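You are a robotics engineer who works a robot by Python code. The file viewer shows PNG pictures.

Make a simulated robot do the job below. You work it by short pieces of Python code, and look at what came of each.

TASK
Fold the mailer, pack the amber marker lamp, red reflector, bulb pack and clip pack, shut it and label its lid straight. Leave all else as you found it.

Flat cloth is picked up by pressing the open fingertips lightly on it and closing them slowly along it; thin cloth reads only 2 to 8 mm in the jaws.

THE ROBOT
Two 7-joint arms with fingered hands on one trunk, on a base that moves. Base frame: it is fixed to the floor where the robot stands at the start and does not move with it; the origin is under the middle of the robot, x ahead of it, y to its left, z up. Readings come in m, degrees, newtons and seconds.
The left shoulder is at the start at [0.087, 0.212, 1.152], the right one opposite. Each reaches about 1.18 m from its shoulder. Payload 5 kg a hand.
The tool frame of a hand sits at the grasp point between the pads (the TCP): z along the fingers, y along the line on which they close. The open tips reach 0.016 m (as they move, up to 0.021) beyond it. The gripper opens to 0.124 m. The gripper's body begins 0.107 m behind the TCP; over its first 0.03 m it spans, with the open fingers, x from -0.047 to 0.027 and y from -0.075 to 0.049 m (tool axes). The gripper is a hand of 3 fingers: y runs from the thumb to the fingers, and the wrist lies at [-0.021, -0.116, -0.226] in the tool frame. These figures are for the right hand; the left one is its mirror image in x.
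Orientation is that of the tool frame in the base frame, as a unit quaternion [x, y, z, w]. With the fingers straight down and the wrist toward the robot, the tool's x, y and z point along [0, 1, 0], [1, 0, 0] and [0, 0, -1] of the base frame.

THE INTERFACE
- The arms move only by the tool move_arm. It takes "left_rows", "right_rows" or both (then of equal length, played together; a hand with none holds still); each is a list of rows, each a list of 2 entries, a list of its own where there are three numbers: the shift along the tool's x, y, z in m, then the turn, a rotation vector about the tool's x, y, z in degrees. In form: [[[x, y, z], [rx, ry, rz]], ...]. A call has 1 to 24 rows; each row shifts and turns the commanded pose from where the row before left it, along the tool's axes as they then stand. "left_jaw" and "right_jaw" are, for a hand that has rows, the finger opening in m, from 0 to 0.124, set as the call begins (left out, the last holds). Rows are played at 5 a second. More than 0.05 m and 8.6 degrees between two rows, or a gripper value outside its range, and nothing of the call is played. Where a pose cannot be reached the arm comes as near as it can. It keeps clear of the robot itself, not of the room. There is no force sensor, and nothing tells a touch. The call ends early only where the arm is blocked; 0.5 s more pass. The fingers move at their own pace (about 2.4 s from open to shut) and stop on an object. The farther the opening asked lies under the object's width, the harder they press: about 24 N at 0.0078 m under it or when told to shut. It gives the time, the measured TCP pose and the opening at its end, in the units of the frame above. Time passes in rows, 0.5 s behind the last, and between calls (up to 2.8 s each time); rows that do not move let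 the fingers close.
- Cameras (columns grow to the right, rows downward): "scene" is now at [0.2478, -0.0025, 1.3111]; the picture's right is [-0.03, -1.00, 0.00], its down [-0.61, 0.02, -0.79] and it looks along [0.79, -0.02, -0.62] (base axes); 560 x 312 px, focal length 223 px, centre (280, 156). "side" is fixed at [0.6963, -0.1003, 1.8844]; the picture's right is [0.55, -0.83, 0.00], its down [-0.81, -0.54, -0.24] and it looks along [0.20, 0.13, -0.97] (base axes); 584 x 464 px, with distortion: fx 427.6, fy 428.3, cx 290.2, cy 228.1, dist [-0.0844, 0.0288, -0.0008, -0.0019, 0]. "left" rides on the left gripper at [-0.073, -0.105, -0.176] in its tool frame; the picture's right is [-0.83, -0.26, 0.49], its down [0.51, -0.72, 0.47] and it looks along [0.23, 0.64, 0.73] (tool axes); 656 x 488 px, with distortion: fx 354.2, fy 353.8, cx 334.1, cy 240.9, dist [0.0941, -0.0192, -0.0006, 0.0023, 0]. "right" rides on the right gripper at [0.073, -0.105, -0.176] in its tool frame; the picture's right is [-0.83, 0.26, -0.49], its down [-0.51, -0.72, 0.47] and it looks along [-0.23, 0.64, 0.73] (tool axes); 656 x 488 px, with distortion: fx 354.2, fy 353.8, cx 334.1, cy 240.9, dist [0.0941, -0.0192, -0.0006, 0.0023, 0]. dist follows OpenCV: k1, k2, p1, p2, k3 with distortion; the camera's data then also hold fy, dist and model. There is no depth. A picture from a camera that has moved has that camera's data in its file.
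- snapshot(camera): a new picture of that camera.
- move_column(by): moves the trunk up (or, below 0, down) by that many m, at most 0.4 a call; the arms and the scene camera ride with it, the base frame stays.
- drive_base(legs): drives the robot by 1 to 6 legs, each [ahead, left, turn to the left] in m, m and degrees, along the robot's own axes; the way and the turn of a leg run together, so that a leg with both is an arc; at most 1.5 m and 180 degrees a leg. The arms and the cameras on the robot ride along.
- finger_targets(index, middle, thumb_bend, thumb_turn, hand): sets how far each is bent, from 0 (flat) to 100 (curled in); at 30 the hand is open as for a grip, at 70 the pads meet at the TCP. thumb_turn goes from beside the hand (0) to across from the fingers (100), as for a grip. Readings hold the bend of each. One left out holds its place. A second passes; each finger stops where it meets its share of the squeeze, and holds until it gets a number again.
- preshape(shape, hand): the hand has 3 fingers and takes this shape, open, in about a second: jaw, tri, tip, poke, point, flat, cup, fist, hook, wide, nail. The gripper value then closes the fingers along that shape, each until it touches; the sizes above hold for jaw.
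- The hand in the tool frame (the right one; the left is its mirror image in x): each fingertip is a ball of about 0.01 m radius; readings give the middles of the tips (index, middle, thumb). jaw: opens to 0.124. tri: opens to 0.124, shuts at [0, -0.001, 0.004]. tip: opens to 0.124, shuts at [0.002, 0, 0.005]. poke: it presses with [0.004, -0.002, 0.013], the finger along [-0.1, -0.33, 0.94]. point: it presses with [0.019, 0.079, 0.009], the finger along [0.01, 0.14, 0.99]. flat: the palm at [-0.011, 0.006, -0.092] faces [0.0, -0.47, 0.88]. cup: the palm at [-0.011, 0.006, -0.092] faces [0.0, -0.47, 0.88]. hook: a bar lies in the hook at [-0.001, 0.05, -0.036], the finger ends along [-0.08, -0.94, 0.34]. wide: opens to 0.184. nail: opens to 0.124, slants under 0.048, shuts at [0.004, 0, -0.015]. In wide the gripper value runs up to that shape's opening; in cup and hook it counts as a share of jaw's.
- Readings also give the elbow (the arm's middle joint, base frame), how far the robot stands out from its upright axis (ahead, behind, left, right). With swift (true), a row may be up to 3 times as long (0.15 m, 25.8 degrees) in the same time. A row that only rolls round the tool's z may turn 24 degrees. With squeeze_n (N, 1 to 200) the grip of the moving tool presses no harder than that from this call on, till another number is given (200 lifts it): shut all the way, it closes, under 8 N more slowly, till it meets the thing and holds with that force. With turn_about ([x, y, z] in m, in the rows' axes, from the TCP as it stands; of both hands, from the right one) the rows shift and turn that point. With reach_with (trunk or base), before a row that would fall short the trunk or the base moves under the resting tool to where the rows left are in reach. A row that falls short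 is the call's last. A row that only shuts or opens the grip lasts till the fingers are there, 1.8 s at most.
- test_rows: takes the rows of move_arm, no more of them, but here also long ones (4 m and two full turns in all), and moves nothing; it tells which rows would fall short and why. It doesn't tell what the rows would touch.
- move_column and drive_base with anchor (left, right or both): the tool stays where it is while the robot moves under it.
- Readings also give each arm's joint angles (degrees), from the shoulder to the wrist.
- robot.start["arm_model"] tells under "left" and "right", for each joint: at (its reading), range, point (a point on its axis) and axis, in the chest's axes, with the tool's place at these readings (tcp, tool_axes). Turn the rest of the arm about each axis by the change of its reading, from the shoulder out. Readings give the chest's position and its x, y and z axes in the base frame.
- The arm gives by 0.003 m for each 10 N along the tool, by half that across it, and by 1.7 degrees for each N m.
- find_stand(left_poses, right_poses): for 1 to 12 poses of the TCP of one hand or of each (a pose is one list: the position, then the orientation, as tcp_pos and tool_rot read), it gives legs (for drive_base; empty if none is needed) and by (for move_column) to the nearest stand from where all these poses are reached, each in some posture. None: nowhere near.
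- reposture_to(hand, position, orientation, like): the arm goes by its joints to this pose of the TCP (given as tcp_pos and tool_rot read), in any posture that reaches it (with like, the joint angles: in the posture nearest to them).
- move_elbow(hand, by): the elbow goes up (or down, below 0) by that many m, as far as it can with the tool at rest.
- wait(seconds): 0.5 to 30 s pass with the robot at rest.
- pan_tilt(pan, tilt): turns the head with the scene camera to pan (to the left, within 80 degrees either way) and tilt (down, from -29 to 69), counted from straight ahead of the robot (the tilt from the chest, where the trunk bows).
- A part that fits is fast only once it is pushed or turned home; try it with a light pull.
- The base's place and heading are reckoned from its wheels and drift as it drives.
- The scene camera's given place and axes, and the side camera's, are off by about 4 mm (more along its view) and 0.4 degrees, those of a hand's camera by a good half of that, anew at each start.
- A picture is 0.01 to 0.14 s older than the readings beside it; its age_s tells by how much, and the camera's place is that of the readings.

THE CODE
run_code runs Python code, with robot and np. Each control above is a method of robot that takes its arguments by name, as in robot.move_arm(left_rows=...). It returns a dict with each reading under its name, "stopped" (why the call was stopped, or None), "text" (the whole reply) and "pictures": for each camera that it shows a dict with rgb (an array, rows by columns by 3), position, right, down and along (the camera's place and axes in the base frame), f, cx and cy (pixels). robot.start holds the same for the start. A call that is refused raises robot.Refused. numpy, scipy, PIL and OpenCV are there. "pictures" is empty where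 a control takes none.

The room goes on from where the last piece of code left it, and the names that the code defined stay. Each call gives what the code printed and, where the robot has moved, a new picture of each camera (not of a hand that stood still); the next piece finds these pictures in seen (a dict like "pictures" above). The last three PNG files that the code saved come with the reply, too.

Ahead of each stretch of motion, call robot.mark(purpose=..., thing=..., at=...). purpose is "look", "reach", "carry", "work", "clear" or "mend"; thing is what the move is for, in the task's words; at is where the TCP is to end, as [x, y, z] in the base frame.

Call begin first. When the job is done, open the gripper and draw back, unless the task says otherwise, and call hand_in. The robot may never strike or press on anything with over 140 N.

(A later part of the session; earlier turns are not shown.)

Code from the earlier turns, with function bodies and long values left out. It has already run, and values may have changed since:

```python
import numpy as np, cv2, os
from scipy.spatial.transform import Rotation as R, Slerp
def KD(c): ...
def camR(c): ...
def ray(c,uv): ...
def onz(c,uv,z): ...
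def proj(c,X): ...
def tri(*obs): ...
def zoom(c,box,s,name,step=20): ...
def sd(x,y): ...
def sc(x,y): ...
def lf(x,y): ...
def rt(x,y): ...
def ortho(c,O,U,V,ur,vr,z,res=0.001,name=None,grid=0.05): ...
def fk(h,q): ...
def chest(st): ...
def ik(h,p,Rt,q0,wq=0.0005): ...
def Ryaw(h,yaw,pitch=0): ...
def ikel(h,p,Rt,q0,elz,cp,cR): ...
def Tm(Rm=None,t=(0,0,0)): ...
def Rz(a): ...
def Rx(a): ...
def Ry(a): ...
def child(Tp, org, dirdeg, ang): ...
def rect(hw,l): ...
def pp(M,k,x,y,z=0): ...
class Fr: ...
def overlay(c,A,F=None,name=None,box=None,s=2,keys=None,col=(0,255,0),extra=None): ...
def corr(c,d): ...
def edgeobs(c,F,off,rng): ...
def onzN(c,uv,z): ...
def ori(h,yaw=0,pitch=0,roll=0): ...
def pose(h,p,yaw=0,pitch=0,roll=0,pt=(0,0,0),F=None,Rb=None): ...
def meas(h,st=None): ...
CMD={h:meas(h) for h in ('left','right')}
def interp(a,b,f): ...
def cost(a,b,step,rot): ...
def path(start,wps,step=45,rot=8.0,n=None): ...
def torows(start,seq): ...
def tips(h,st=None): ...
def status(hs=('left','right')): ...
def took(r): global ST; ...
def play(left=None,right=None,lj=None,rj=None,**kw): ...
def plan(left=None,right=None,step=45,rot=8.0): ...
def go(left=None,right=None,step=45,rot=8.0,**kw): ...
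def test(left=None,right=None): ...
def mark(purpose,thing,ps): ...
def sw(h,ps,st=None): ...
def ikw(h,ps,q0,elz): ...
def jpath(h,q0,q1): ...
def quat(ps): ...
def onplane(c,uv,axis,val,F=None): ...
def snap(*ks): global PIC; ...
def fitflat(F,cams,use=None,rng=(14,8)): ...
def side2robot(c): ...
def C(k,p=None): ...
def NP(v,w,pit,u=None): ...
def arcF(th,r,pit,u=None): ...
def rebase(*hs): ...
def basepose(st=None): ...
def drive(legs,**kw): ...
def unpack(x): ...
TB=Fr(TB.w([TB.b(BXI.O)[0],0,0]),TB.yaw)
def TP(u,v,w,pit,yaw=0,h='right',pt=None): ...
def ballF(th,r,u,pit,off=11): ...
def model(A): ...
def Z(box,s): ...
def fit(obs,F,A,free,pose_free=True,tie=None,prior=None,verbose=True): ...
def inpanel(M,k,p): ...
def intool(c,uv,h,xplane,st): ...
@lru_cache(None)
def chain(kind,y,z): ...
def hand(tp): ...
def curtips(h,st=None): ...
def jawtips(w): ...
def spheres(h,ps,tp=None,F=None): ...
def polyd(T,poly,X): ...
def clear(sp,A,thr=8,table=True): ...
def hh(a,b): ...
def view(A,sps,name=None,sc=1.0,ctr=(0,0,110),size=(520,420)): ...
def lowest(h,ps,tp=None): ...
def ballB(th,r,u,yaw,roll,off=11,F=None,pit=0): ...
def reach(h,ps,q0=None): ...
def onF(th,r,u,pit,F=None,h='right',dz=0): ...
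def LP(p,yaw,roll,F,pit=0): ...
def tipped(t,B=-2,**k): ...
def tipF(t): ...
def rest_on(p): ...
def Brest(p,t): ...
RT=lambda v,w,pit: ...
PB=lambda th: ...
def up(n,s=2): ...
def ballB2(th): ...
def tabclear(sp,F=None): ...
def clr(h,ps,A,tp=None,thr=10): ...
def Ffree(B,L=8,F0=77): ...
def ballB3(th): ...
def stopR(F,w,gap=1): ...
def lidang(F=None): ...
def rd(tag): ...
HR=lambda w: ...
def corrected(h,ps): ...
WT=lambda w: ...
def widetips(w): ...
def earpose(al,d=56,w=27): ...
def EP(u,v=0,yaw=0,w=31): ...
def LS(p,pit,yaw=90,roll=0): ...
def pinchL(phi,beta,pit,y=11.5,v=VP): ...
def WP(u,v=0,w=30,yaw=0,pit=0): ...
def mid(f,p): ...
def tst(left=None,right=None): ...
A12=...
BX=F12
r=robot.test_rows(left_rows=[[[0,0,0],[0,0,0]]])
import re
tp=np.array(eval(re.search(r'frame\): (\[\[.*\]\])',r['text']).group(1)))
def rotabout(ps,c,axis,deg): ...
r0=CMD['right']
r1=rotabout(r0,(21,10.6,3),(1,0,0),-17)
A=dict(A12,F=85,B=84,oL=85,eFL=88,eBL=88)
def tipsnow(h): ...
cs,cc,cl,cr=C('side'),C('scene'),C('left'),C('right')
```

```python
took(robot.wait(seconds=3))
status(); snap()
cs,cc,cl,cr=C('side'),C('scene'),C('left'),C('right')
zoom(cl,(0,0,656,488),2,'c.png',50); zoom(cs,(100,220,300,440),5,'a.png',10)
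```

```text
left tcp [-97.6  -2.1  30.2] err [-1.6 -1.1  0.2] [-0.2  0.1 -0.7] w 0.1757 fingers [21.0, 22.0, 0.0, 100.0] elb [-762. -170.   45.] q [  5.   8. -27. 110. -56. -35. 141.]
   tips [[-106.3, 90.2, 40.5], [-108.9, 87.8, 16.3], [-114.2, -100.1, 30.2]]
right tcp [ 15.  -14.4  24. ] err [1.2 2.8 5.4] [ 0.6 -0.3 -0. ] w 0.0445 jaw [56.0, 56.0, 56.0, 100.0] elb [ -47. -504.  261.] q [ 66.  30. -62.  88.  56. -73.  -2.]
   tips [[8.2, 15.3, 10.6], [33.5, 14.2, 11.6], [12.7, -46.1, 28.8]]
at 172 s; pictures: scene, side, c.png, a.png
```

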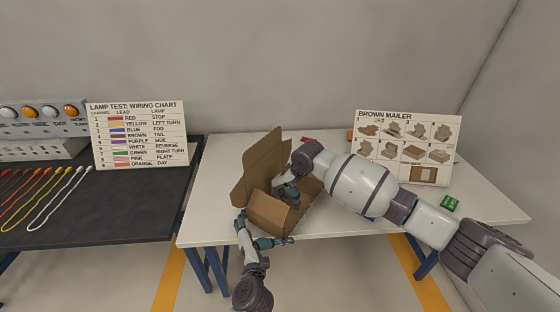

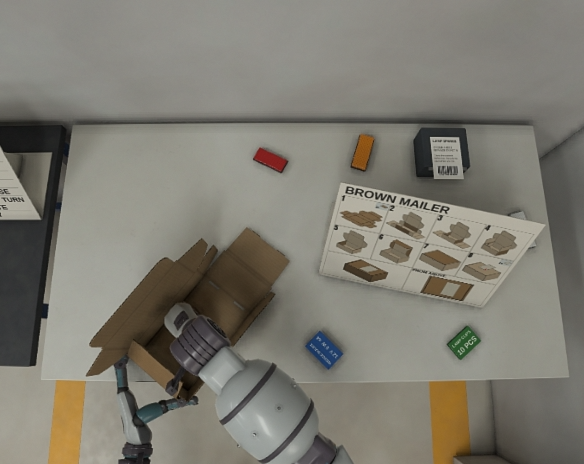

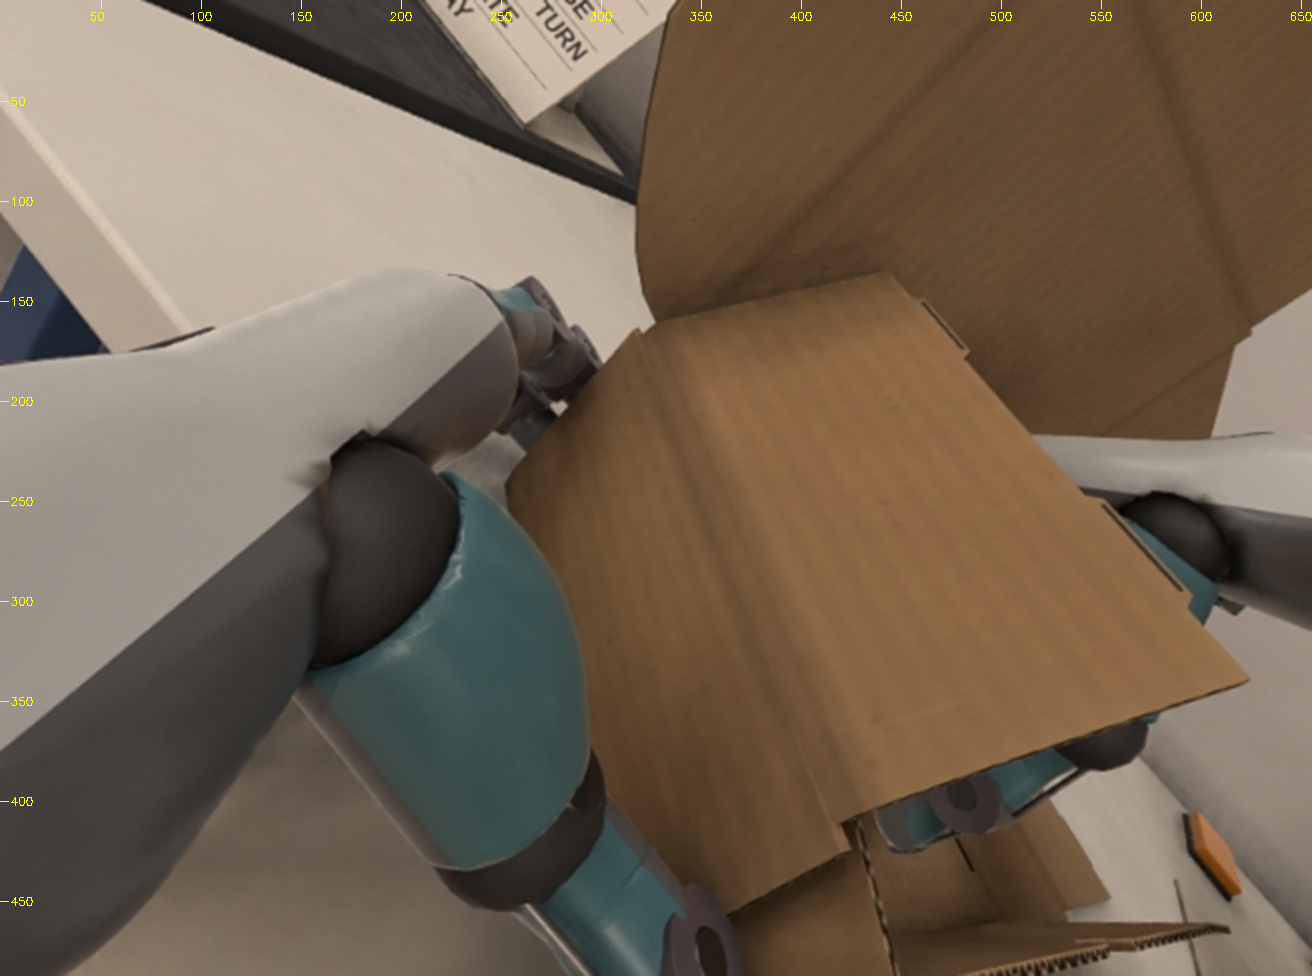

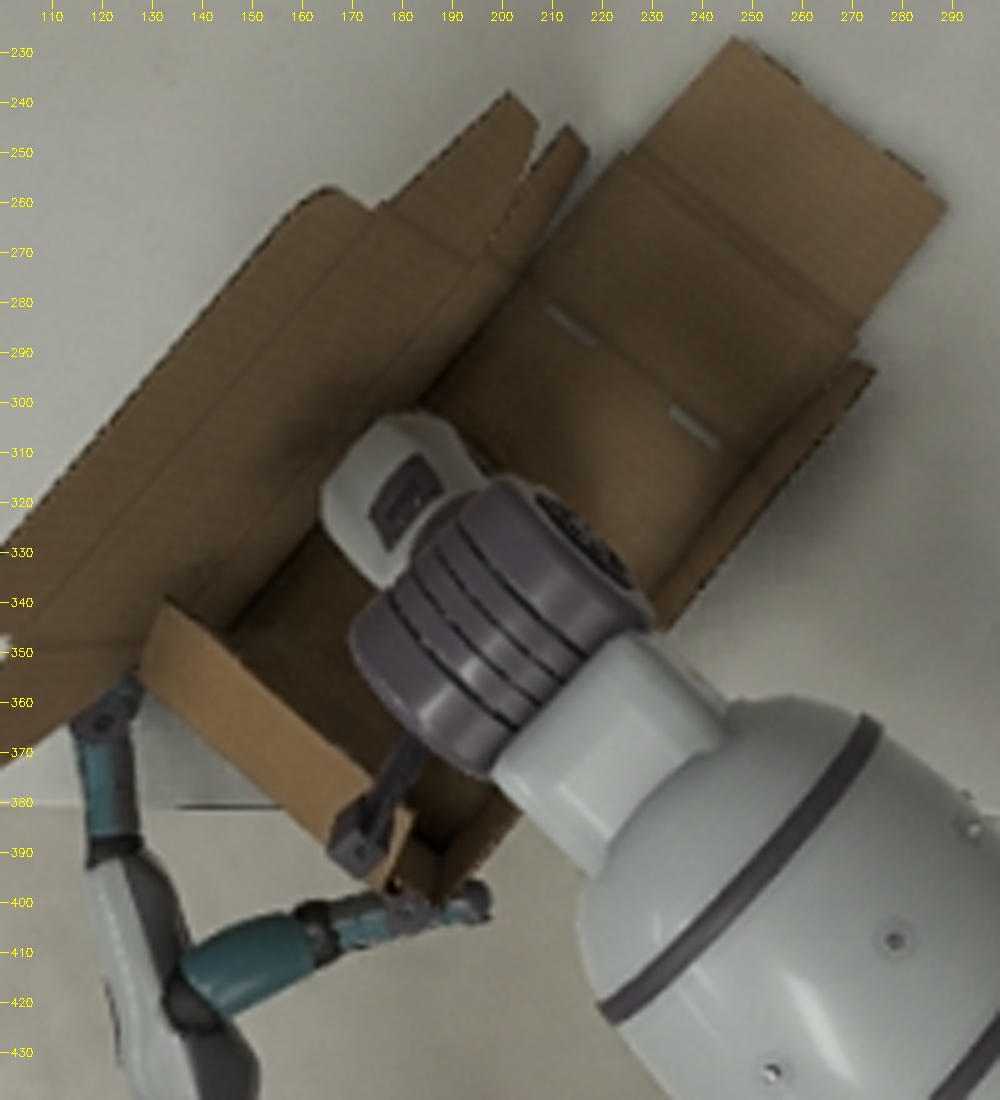

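```python
zs=Z((100,220,300,440),5); zr=Z((0,0,656,488),2)
obs=[(cs,zs(948,207),'iR',(70.5,73.7)),(cs,zs(735,37),'iR',(-70.5,73.7)),(cs,zs(877,372),'eFR',(59,72)),(cs,zs(508,91),'dR',(-119,66.7)),(cs,zs(570,326),'base',(114.2,41)),(cs,zs(695,428),'base',(114.2,-41)),
(cs,zs(168,597),'iL',(70.5,73.7)),(cs,zs(416,818),'iL',(-70.5,73.7)),(cs,zs(440,902),'F',(117.5,76)),
(cr,zr(880,830),'base',(114.2,-41)),(cr,zr(233,728),'iL',(-70.5,73.7)),
(cl,zr(890,273),'iL',(70.5,73.7)),(cl,zr(1250,680),'iL',(-70.5,73.7)),(cl,zr(638,330),'oL',(77,76.5)),(cl,zr(850,850),'oL',(-77,76.5)),(cl,zr(506,485),'oL',(77,0)),(cl,zr(1253,330),'L',(110.3,148.8)),(cl,zr(1230,932),'eFR',(59,72))]
F13,A13=fit(obs,BX,dict(A12,F=74,B=90,oL=88,sL=0,iL=45,eFL=90,eBL=90),['F','B','oL','sL','iL'])
BX=F13
for nm,a,b in (('DIP',zr(708,950),zs(408,908)),('PIP',zr(540,865),zs(318,935))):
    X,e=tri((cl,a),(cs,b)); print(nm,BX.b(X).round(1),np.round(np.array(e)*1000,1))
status()
print(clear(spheres('left',meas('left')),A13,10))
X,r,nm=spheres('left',meas('left')); print(X[nm=='th2'][[0,-1]].round(),X[nm=='th3'][-1].round())
overlay(cl,A13,name='c.png',s=2,extra=BX.w(X[(nm=='th2')|(nm=='th3')]))
overlay(cc,A13,name='a.png',box=(220,170,320,270),s=9,extra=BX.w(X[(nm=='th2')|(nm=='th3')]))
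```

```text
dpose [ 4.  -0.2 -0.2] {'F': 72.6, 'B': 88.6, 'oL': 88.7, 'sL': 26.6, 'iL': 9.9} res [0.8 0.4 0.6 0.7 0.3 0.6 0.1 0.5 3.  0.7 0.1 0.1 0.6 3.2 0.9 0.5 4.6 7.9]
DIP [-132.4  -82.3   46.1] [0.3 0.3]
PIP [-166.8  -62.1   43.8] [4.6 4.6]
left tcp [-101.6   -2.3   30.2] err [-1.6 -1.1  0.2] [-0.2  0.1 -0.7] w 0.1757 fingers [21.0, 22.0, 0.0, 100.0] elb [-765. -173.   45.] q [  5.   8. -27. 110. -56. -35. 141.]
   tips [[-110.6, 89.9, 40.5], [-113.2, 87.6, 16.3], [-117.8, -100.4, 30.2]]
right tcp [ 11.1 -14.2  24. ] err [1.2 2.8 5.4] [ 0.6 -0.3 -0. ] w 0.0445 jaw [56.0, 56.0, 56.0, 100.0] elb [ -49. -504.  261.] q [ 66.  30. -62.  88.  56. -73.  -2.]
   tips [[4.1, 15.5, 10.6], [29.5, 14.5, 11.6], [8.9, -45.9, 28.8]]
[(-6, 'table', 'wrist'), (0, 'B', 'mid3'), (0, 'eBL', 'mid3'), (0, 'oL', 'mid3'), (1, 'B', 'idx3'), (1, 'eBL', 'idx3'), (2, 'F', 'th3'), (2, 'eFL', 'th3'), (3, 'oL', 'idx3'), (5, 'oL', 'idx2'), (5, 'oL', 'mid2'), (7, 'B', 'idx2'), (7, 'eBL', 'idx2'), (8, 'B', 'mid2'), (8, 'eBL', 'mid2'), (9, 'table', 'mid3'), (10, 'base', 'mid3')]
[[-174.  -73.   49.]
 [-142.  -96.   39.]] [-118. -100.   30.]
at 172 s; pictures: c.png, a.png
```

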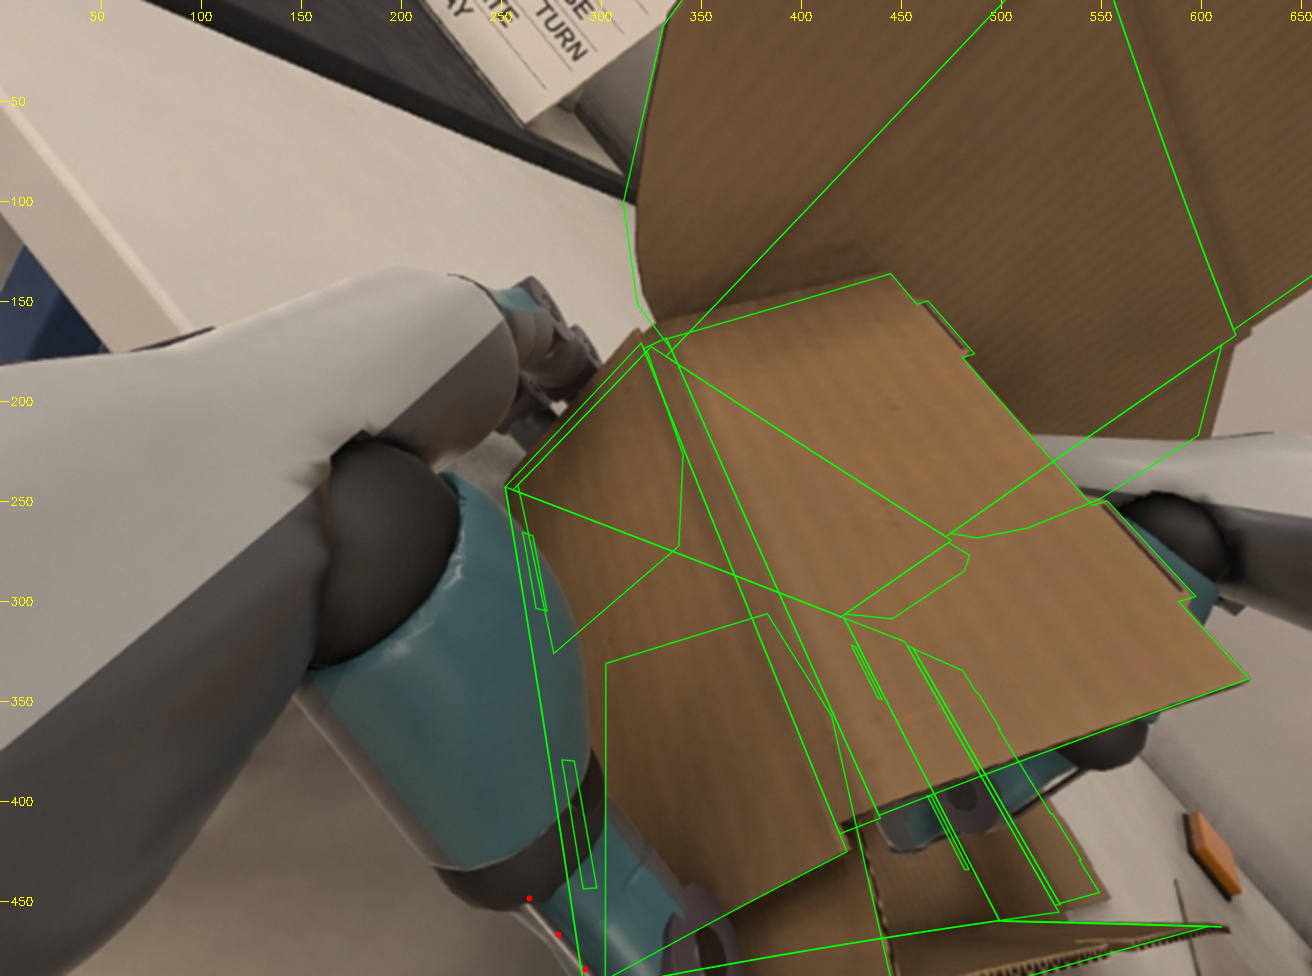

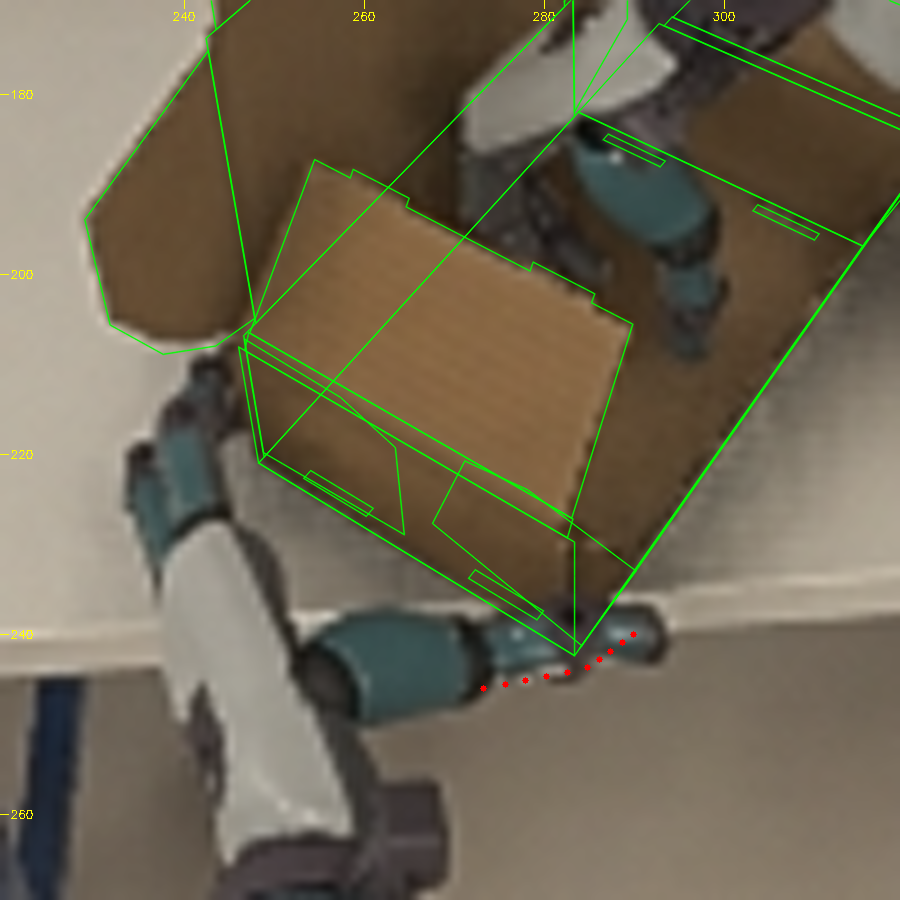

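```python
OPN=0.034; TC=(0,-27.5,3)
def TL(p,yaw,pit,roll,pt=TC): return pose('left',p,yaw,pit,roll,pt=pt)
T0=(0,-98,-16)
c0=CMD['left']; off=c0[0]-meas('left')[0]
s1=[TL((-126,-90,30),-3,0,76,T0),TL((-135,-78,30),-7,0,76,T0),TL((-145,-70,30),-11,0,76,T0),TL((-153,-66,30),-15,0,76,T0)]
K0=s1[-1]; print(BX.b(K0[0]).round(), BX.b(K0[0]+K0[1]@np.array(TC)/1000).round())
K2=TL((-135,0,56),90,76,0)
def thumbpath(a,b,n):
    out=[]
    pa=a[0]+a[1]@np.array(TC)/1000; pb=b[0]+b[1]@np.array(TC)/1000
    for f in np.linspace(0,1,n+1)[1:]:
        Rm=interp(a,b,f)[1]; out.append((pa+(pb-pa)*f-Rm@np.array(TC)/1000,Rm))
    return out
s2=thumbpath(K0,K2,12)
def croll(beta,r,h='left',s=0,ut=-133.5,D=55.):
    b=np.radians(beta); ih=np.array([-121+8*np.sin(np.radians(s)),75.5+8*np.cos(np.radians(s))])
    Pf=ih+r*np.array([np.sin(b),np.cos(b)])+11*np.array([-np.cos(b),np.sin(b)])
    du=Pf[0]-ut; dw=np.sqrt(max(D*D-du*du,0)); pit=np.degrees(np.arctan2(dw,du))+2
    return (ut,Pf[1]-dw),pit,Pf
s3=[];A3s=[]
for beta,r in ((40,33),(50,34),(60,35),(70,36),(80,36),(90,37),(100,38),(110,40),(120,42),(130,46),(137,50)):
    (ut,wt),pit,Pf=croll(beta,r); s3.append(TL((ut,0,wt),90,pit,0)); A3s.append(dict(A13,oL=89,sL=0,iL=beta,eFL=90,eBL=90)); print(beta,round(wt),round(pit),Pf.round())
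spR=spheres('right',meas('right'))
for p in s2[1::2]: print(clr('left',p,dict(A13,oL=70,sL=0,iL=42),jawtips(OPN),0),cost(p,p,50,8.6))
for p,A in zip(s3,A3s): print(A['iL'],clr('left',p,A,jawtips(OPN),2)[0],hh(spheres('left',p,jawtips(OPN)),spR))
al=[c0]+s1+s2+s3; print([round(cost(al[i],al[i+1],50,8.6),2) for i in range(len(al)-1)])
print(tst(s1+s2+s3[::2]+s3[-1:]))
```

```text
[-163.   33.   26.] [-153.    7.   25.]
40 67 65 [-108.  116.]
50 69 57 [-102.  114.]
60 70 49 [-96. 111.]
70 71 41 [-91. 106.]
80 71 35 [-87. 101.]
90 71 28 [-84.  94.]
100 69 22 [-82.  88.]
110 69 14 [-80.  80.]
120 64 11 [-79.  72.]
130 58 7 [-79.  62.]
137 48 9 [-79.  54.]
([], (21, 'mid3')) 0.0
([(-10, 'oL', 'idx3'), (-9, 'sL', 'idx3'), (-5, 'iL', 'idx3')], (26, 'th3')) 0.0
([(-9, 'oL', 'mid3'), (-9, 'sL', 'mid3'), (-8, 'iL', 'idx3'), (-6, 'iL', 'mid3'), (-3, 'oL', 'th3'), (-2, 'iL', 'mid2'), (-2, 'sL', 'mid2'), (-1, 'iL', 'idx2')], (26, 'th2')) 0.0
([(-10, 'iL', 'mid3'), (-9, 'iL', 'idx3'), (-8, 'oL', 'th3'), (-4, 'iL', 'idx2'), (-4, 'iL', 'mid2')], (27, 'th2')) 0.0
([(-10, 'oL', 'th3'), (-9, 'iL', 'idx3'), (-9, 'iL', 'mid3'), (-7, 'iL', 'mid2'), (-6, 'iL', 'idx2')], (29, 'th2')) 0.0
([(-11, 'oL', 'th3'), (-10, 'iL', 'idx2'), (-10, 'iL', 'mid2'), (-9, 'iL', 'idx3'), (-9, 'iL', 'mid3')], (33, 'th2')) 0.0
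40 [(-1, 'iL', 'idx3'), (-1, 'iL', 'mid3'), (1, 'oL', 'th3')] (80, 'idx1', 'cam')
50 [(-1, 'iL', 'idx3'), (-1, 'iL', 'mid3'), (1, 'oL', 'th3')] (71, 'idx1', 'cam')
60 [(-1, 'iL', 'idx3'), (-1, 'iL', 'mid3'), (1, 'oL', 'th3'), (2, 'sL', 'th3')] (65, 'idx1', 'cam')
70 [(-1, 'iL', 'idx3'), (-1, 'iL', 'mid3'), (1, 'oL', 'th3'), (1, 'sL', 'th3')] (60, 'idx1', 'cam')
80 [(-1, 'iL', 'idx3'), (-1, 'iL', 'mid3'), (1, 'oL', 'th3'), (2, 'sL', 'th3')] (57, 'idx1', 'cam')
90 [(0, 'iL', 'idx3'), (0, 'iL', 'mid3'), (1, 'oL', 'th3'), (2, 'sL', 'th3')] (51, 'idx1', 'cam')
100 [(0, 'iL', 'idx3'), (0, 'iL', 'mid3'), (1, 'oL', 'th3')] (44, 'palm', 'cam')
110 [(0, 'iL', 'idx3'), (0, 'iL', 'mid3'), (1, 'oL', 'th3')] (37, 'palm', 'cam')
120 [(0, 'iL', 'idx3'), (0, 'iL', 'mid3'), (1, 'oL', 'th3')] (38, 'idx1', 'th1')
130 [(0, 'iL', 'idx3'), (0, 'iL', 'mid3'), (1, 'oL', 'th3')] (37, 'idx1', 'th1')
137 [(0, 'iL', 'idx3'), (0, 'iL', 'mid3'), (1, 'oL', 'th3')] (40, 'idx1', 'th1')
[np.float64(0.38), np.float64(0.47), np.float64(0.47), np.float64(0.47), np.float64(0.92), np.float64(0.92), np.float64(0.92), np.float64(0.92), np.float64(0.92), np.float64(0.92), np.float64(0.92), np.float64(0.92), np.float64(0.92), np.float64(0.92), np.float64(0.92), np.float64(0.92), np.float64(1.32), np.float64(0.88), np.float64(0.91), np.float64(0.93), np.float64(0.71), np.float64(0.85), np.float64(0.73), np.float64(0.91), np.float64(0.36), np.float64(0.45), np.float64(0.2)]
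every row is in reach
at 172 s; pictures: scene, side
```

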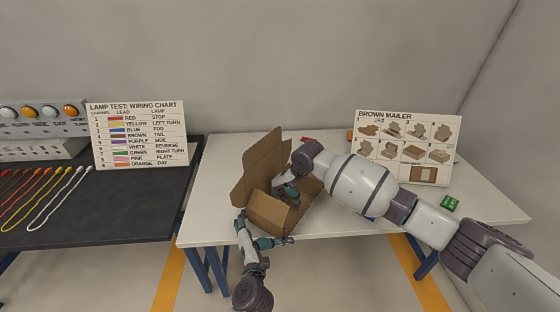

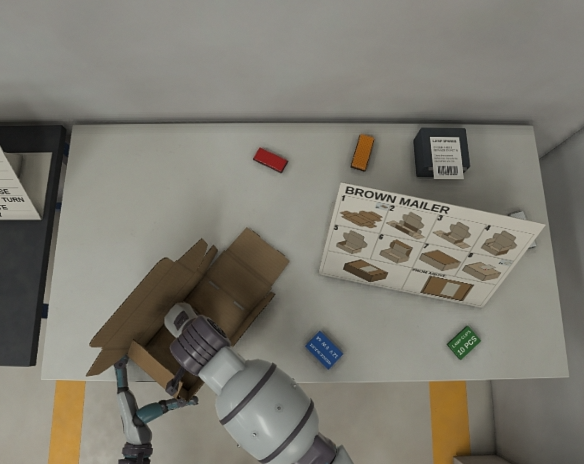

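```python
OPN=0.044; TC=(0,-32.5,3)
rebase('left')
mark('reach','left inner wall of the mailer',TL((-134,0,56),90,65,0,TC))
play(left=s1+[s1[-1]]*9,lj=OPN,squeeze_n=24)
status(); snap()
cs,cc,cl,cr=C('side'),C('scene'),C('left'),C('right')
A=dict(A13,oL=62,sL=0,iL=42,eFL=80,eBL=80)
overlay(cl,A,name='c.png',s=2);overlay(cs,A,name='a.png',box=(40,200,320,464),s=4)
```

```text
left tcp [-160.5   31.9   25.4] err [ 2.9 -0.8 -0.7] [ 0.3  0.  -0. ] w 0.169 wide [20.0, 22.0, 0.0, 100.0] elb [-785. -205.   47.] q [  1.   6. -26. 111. -70. -47. 152.]
   tips [[-195.1, 119.2, 37.0], [-195.5, 115.3, 13.1], [-146.7, -63.1, 25.6]]
right tcp [  7.5 -12.1  25.7] err [-2.3  5.   7.1] [1.1 0.1 0.1] w 0.0428 jaw [56.0, 56.0, 56.0, 100.0] elb [ -48. -502.  258.] q [ 66.  29. -62.  89.  56. -72.  -2.]
   tips [[0.3, 16.7, 13.2], [25.8, 16.8, 13.5], [5.5, -43.8, 30.2]]
at 175 s; pictures: scene, right, left, side, c.png, a.png
```

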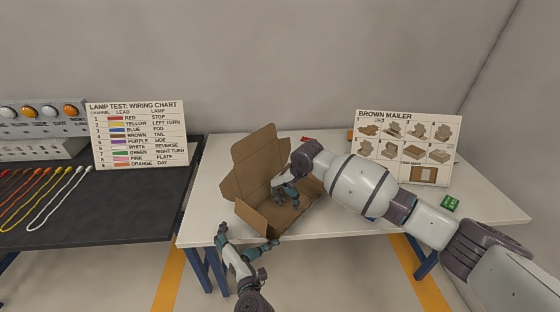

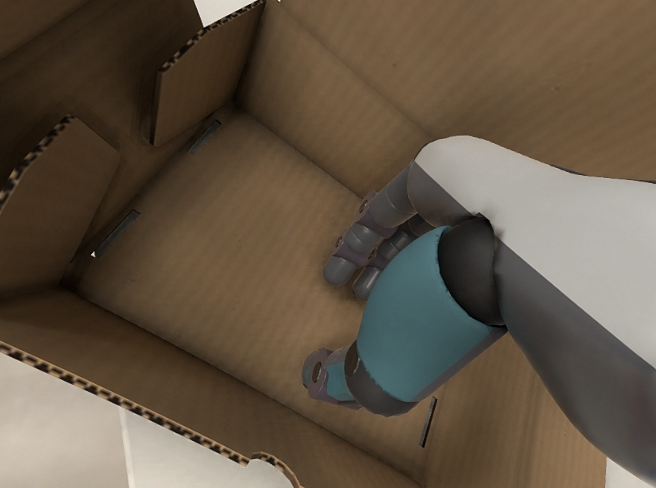

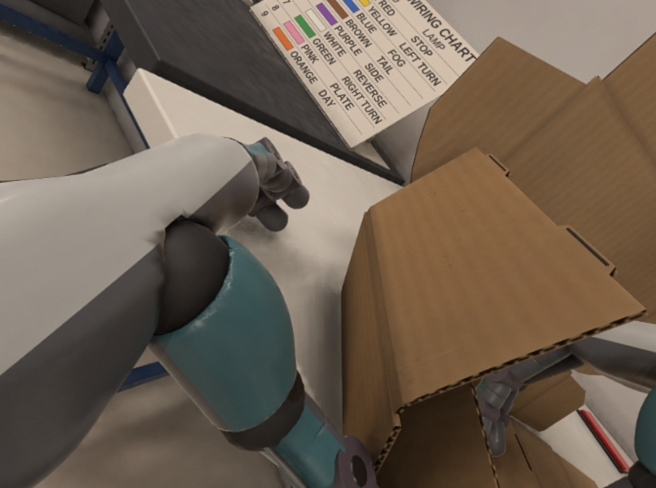

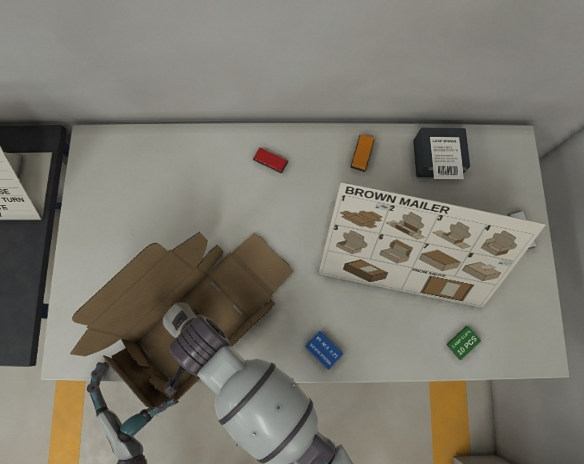

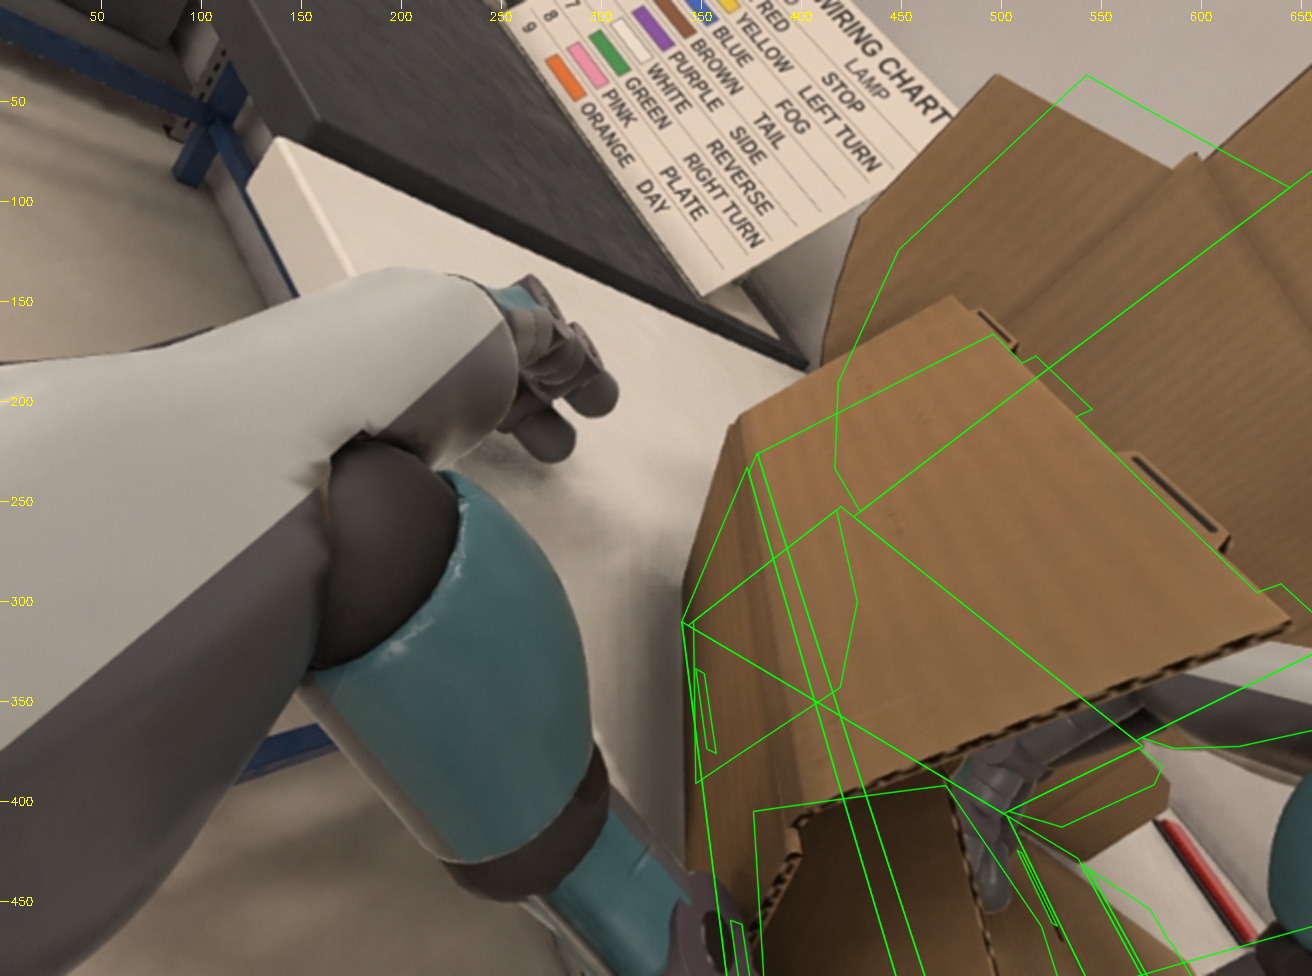

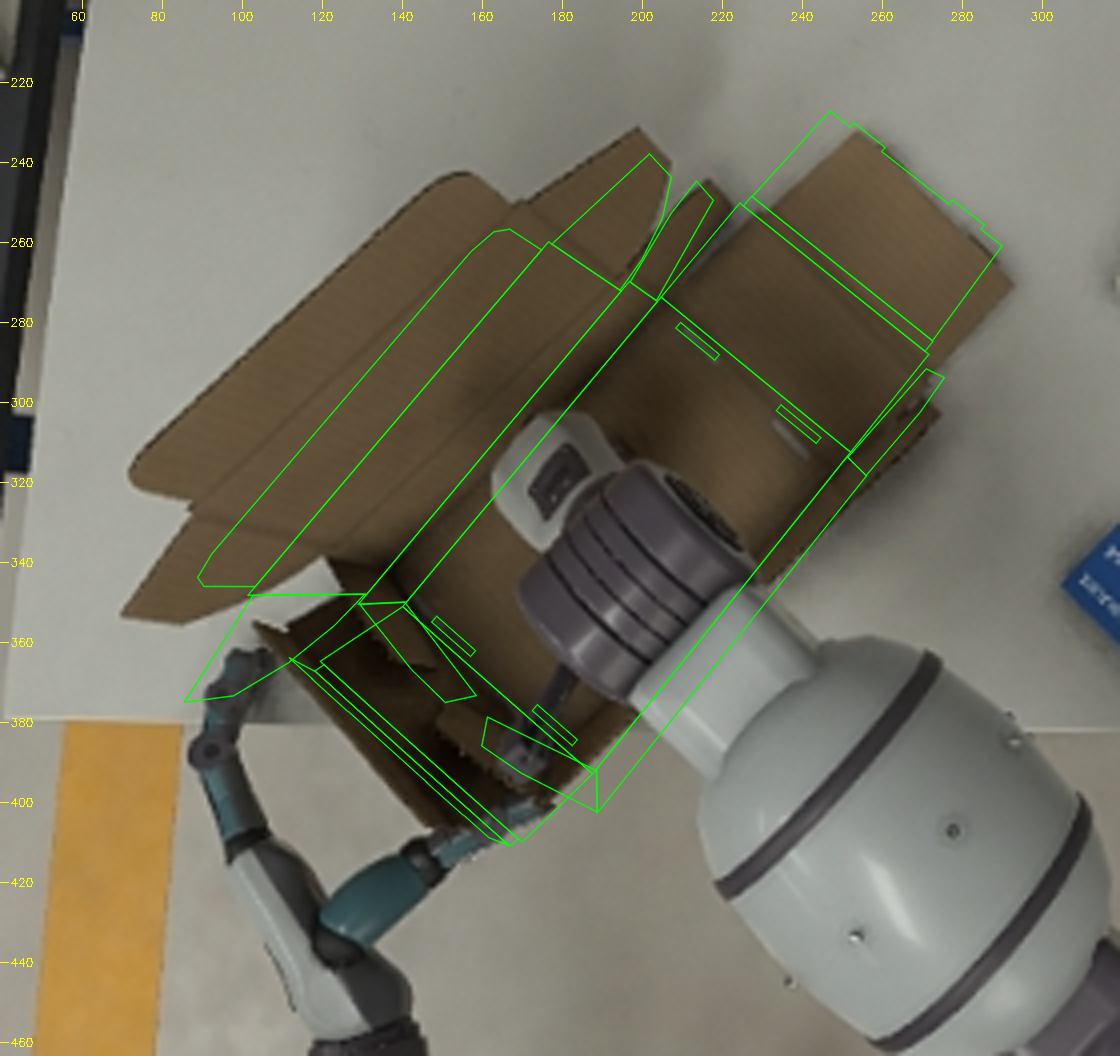

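```python
snap(); cs,cc,cl,cr=C('side'),C('scene'),C('left'),C('right')
zs=Z((40,200,320,464),4); zr=Z((0,0,656,488),2)
obs=[(cs,zs(1015,286),'iR',(70.5,73.7)),(cs,zs(857,131),'iR',(-70.5,73.7)),(cs,zs(941,413),'eFR',(59,72)),(cs,zs(638,127),'dR',(-119,66.7)),(cs,zs(121,615),'dL',(119,66.7)),(cs,zs(792,439),'base',(114.2,-41)),
(cr,(428,422),'base',(114.2,-41)),(cr,(205,137),'base',(-114.2,41)),(cr,(115,234),'base',(-114.2,-41)),(cr,(159,69),'eBL',(59,72)),(cr,(70,116),'eFL',(-59,72)),
(cl,zr(951,296),'iL',(70.5,73.7)),(cl,zr(1290,625),'iL',(-70.5,73.7)),(cl,zr(729,425),'oL',(77,76.5)),(cl,zr(800,853),'oL',(-77,76.5)),(cl,zr(997,75),'dL',(119,66.7)),(cl,zr(1195,153),'L',(-110.3,148.8))]
F14,A14=fit(obs,Fr(BX.O,BX.yaw-8),dict(A13,F=70,B=76,oL=60,sL=0,iL=42,eFL=80,eBL=80),['F','B','oL','iL','eFL','eBL'])
BX=F14; status(); print(TB.b(BX.O).round(),BX.yaw-TB.yaw,tipsnow('left'))
overlay(cl,A14,name='c.png',s=2);overlay(cr,A14,name='b.png',s=2)
```

```text
dpose [-5.6  8.6  1.4] {'F': 72.5, 'B': 81.1, 'oL': 59.2, 'iL': 42.9, 'eFL': 79.1, 'eBL': 82.2} res [0.3 0.6 0.2 0.5 0.3 0.3 0.9 1.1 0.6 0.9 0.  0.4 1.3 1.7 1.  0.2 1.7]
left tcp [-157.7    4.4   25.4] err [ 3.  -0.5 -0.7] [ 0.3  0.  -0. ] w 0.169 wide [20.0, 22.0, 0.0, 100.0] elb [-750. -302.   47.] q [  1.   6. -26. 111. -70. -47. 152.]
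   tips [[-202.2, 87.1, 37.0], [-202.1, 83.2, 13.1], [-133.0, -88.4, 25.6]]
right tcp [ 14.3 -19.9  25.7] err [-2.9  4.7  7.1] [1.  0.2 0.1] w 0.0428 jaw [56.0, 56.0, 56.0, 100.0] elb [  15. -513.  258.] q [ 66.  29. -62.  89.  56. -72.  -2.]
   tips [[3.8, 7.8, 13.2], [29.1, 10.9, 13.5], [15.9, -51.7, 30.2]]
[ 19. 121.   0.] 45.038511221479915 [[-203.   88.   37.]
 [-203.   84.   14.]
 [-133.  -87.   26.]]
at 178 s; pictures: scene, side, c.png, b.png
```

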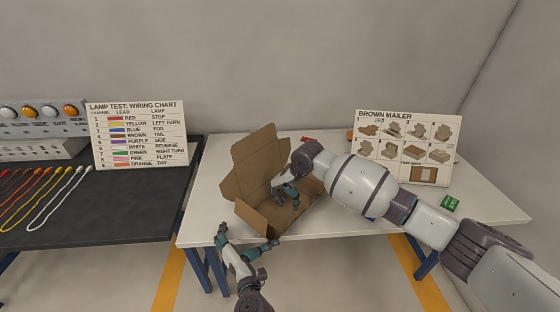

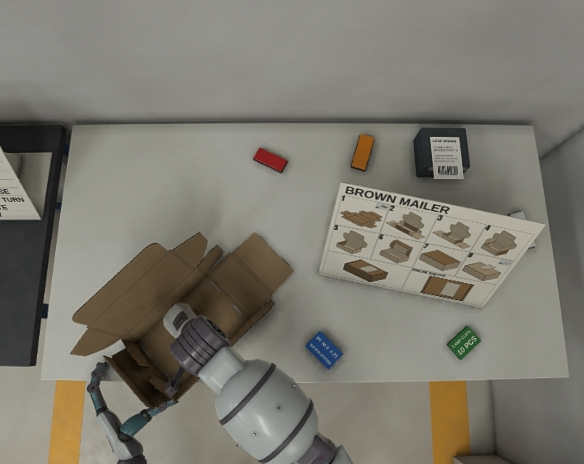

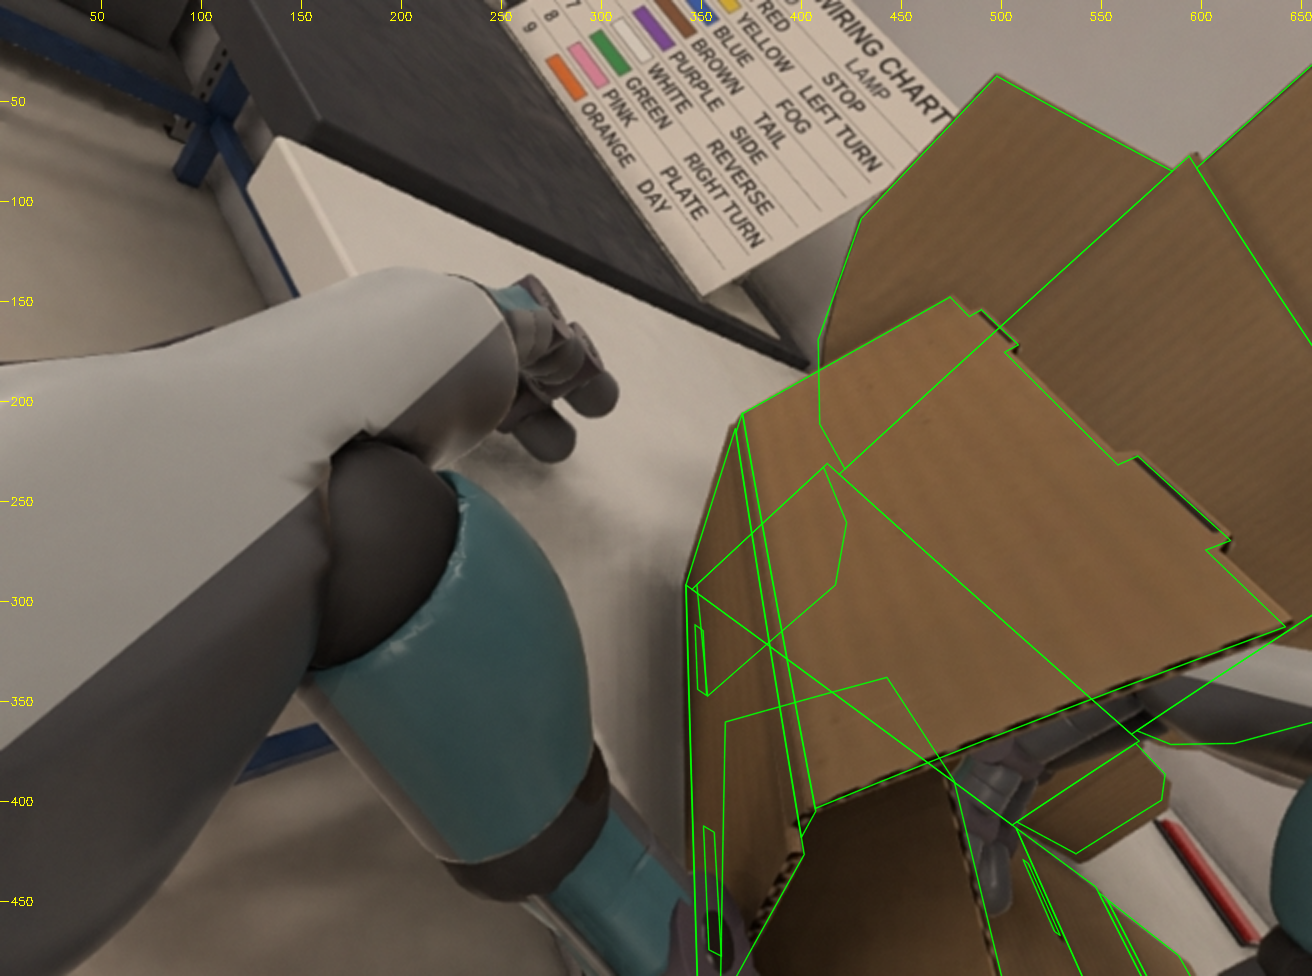

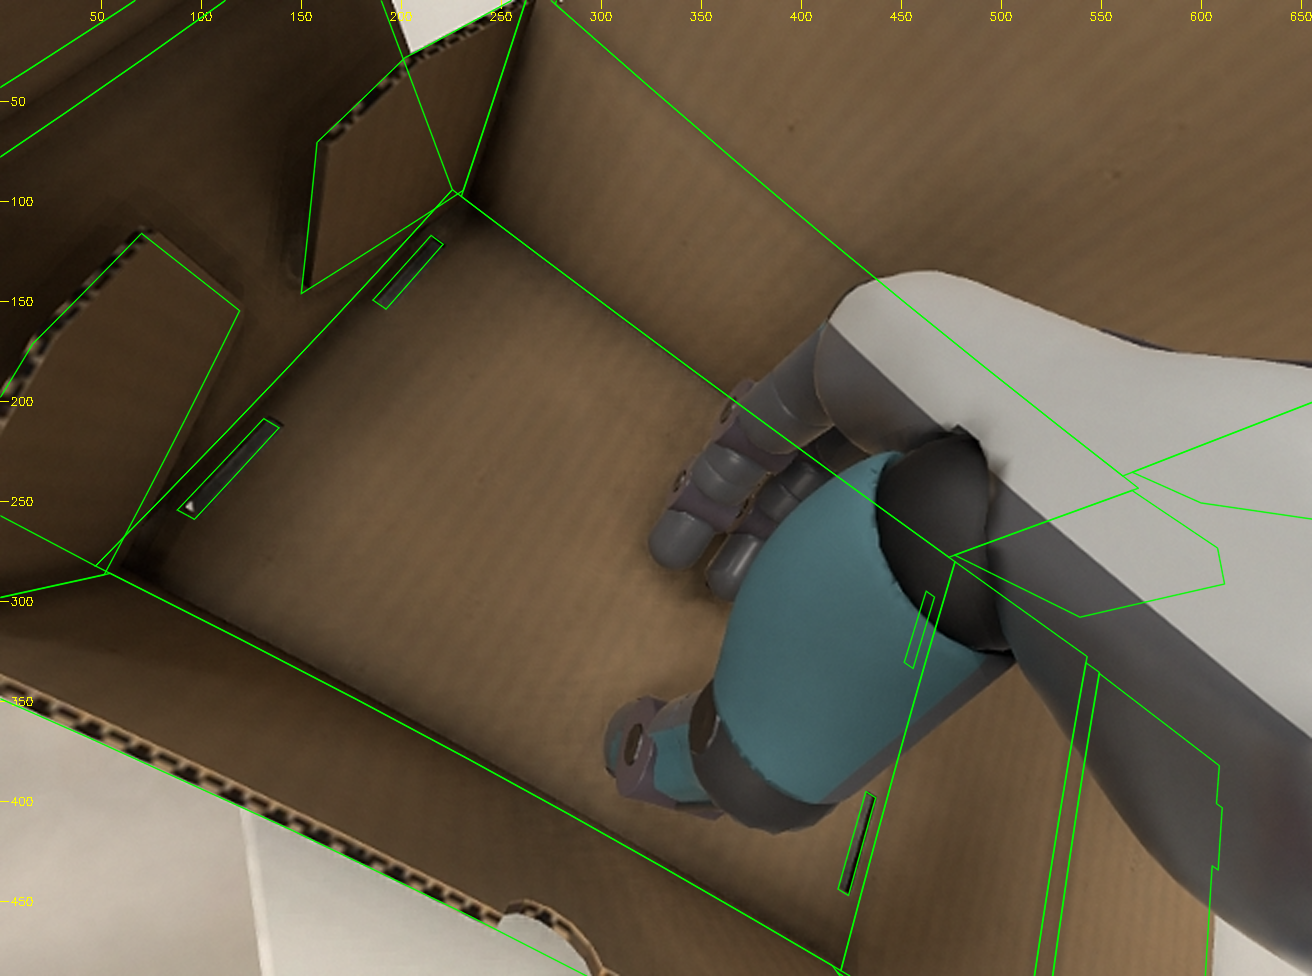

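```python
c0=CMD['left']; Kb=TL((-214,0,26),90,80,0,TC)
def mid(f,p): return (BX.w(np.array(p,float)),interp(c0,Kb,f)[1])
Ls=[mid(0,(-172,-4,26)),mid(0.05,(-208,-5,29))]+path(mid(0.05,(-208,-5,29)),[mid(0.2,(-228,-3,36)),mid(0.6,(-228,0,50)),Kb],step=30,rot=8)
A=dict(A14,oL=31,eFL=64,eBL=70)
for i,p in enumerate(Ls):
    op=max(OPN,0.169-0.01*i); c=clr('left',p,A,widetips(op),6)
    if c[0] or c[1][0]<10: print(i,BX.b(p[0]).round(),round(op,3),c)
print(len(Ls),tst(Ls))
mark('mend','left side wall of the mailer (take it anew)',Kb)
play(left=Ls)
status(); snap()
cs,cc,cl,cr=C('side'),C('scene'),C('left'),C('right')
overlay(cl,A,name='c.png',s=2);overlay(cr,A,name='b.png',s=2)
```

```text
0 [-172.   -4.   26.] 0.169 ([], (6, 'mid3'))
7 [-228.   -1.   47.] 0.099 ([(4, 'iL', 'idx3')], (56, 'th3'))
8 [-228.    0.   50.] 0.089 ([(0, 'iL', 'idx3')], (51, 'th3'))
9 [-225.    0.   52.] 0.079 ([(-5, 'iL', 'idx3'), (2, 'iL', 'mid3')], (45, 'th3'))
10 [-221.   -0.   53.] 0.069 ([(-8, 'iL', 'idx3'), (-3, 'iL', 'mid3'), (4, 'iL', 'idx2')], (39, 'th3'))
11 [-218.    0.   55.] 0.059 ([(-9, 'iL', 'idx3'), (-8, 'iL', 'mid3'), (-1, 'iL', 'idx2'), (3, 'iL', 'mid2')], (35, 'th3'))
12 [-215.    0.   57.] 0.049 ([(-10, 'iL', 'idx3'), (-9, 'iL', 'mid3'), (-4, 'iL', 'idx2'), (-2, 'iL', 'mid2')], (33, 'th3'))
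13 [-211.    0.   59.] 0.044 ([(-10, 'iL', 'idx3'), (-10, 'iL', 'mid3'), (-7, 'iL', 'idx2'), (-7, 'iL', 'mid2')], (31, 'th3'))
14 every row is in reach
left tcp [-210.7    1.3   57.1] err [ 0.6  1.3 -1.4] [ 0.2 -0.   0.6] w 0.0435 wide [58.0, 57.0, 55.0, 100.0] elb [-828.   57.  210.] q [  29.   52.  -64.  100. -131.  -55.  170.]
   tips [[-200.7, -8.1, 84.5], [-201.8, 16.4, 86.8], [-213.6, 0.1, 24.8]]
right tcp [ 14.8 -20.8  24.8] err [-2.3  3.8  6.2] [0.9 0.4 0.2] w 0.0442 jaw [56.0, 56.0, 56.0, 100.0] elb [  16. -515.  258.] q [ 66.  29. -62.  89.  56. -72.  -2.]
   tips [[5.1, 8.6, 11.5], [29.6, 10.0, 12.5], [16.6, -52.6, 29.4]]
at 183 s; pictures: scene, left, side, c.png, b.png
```

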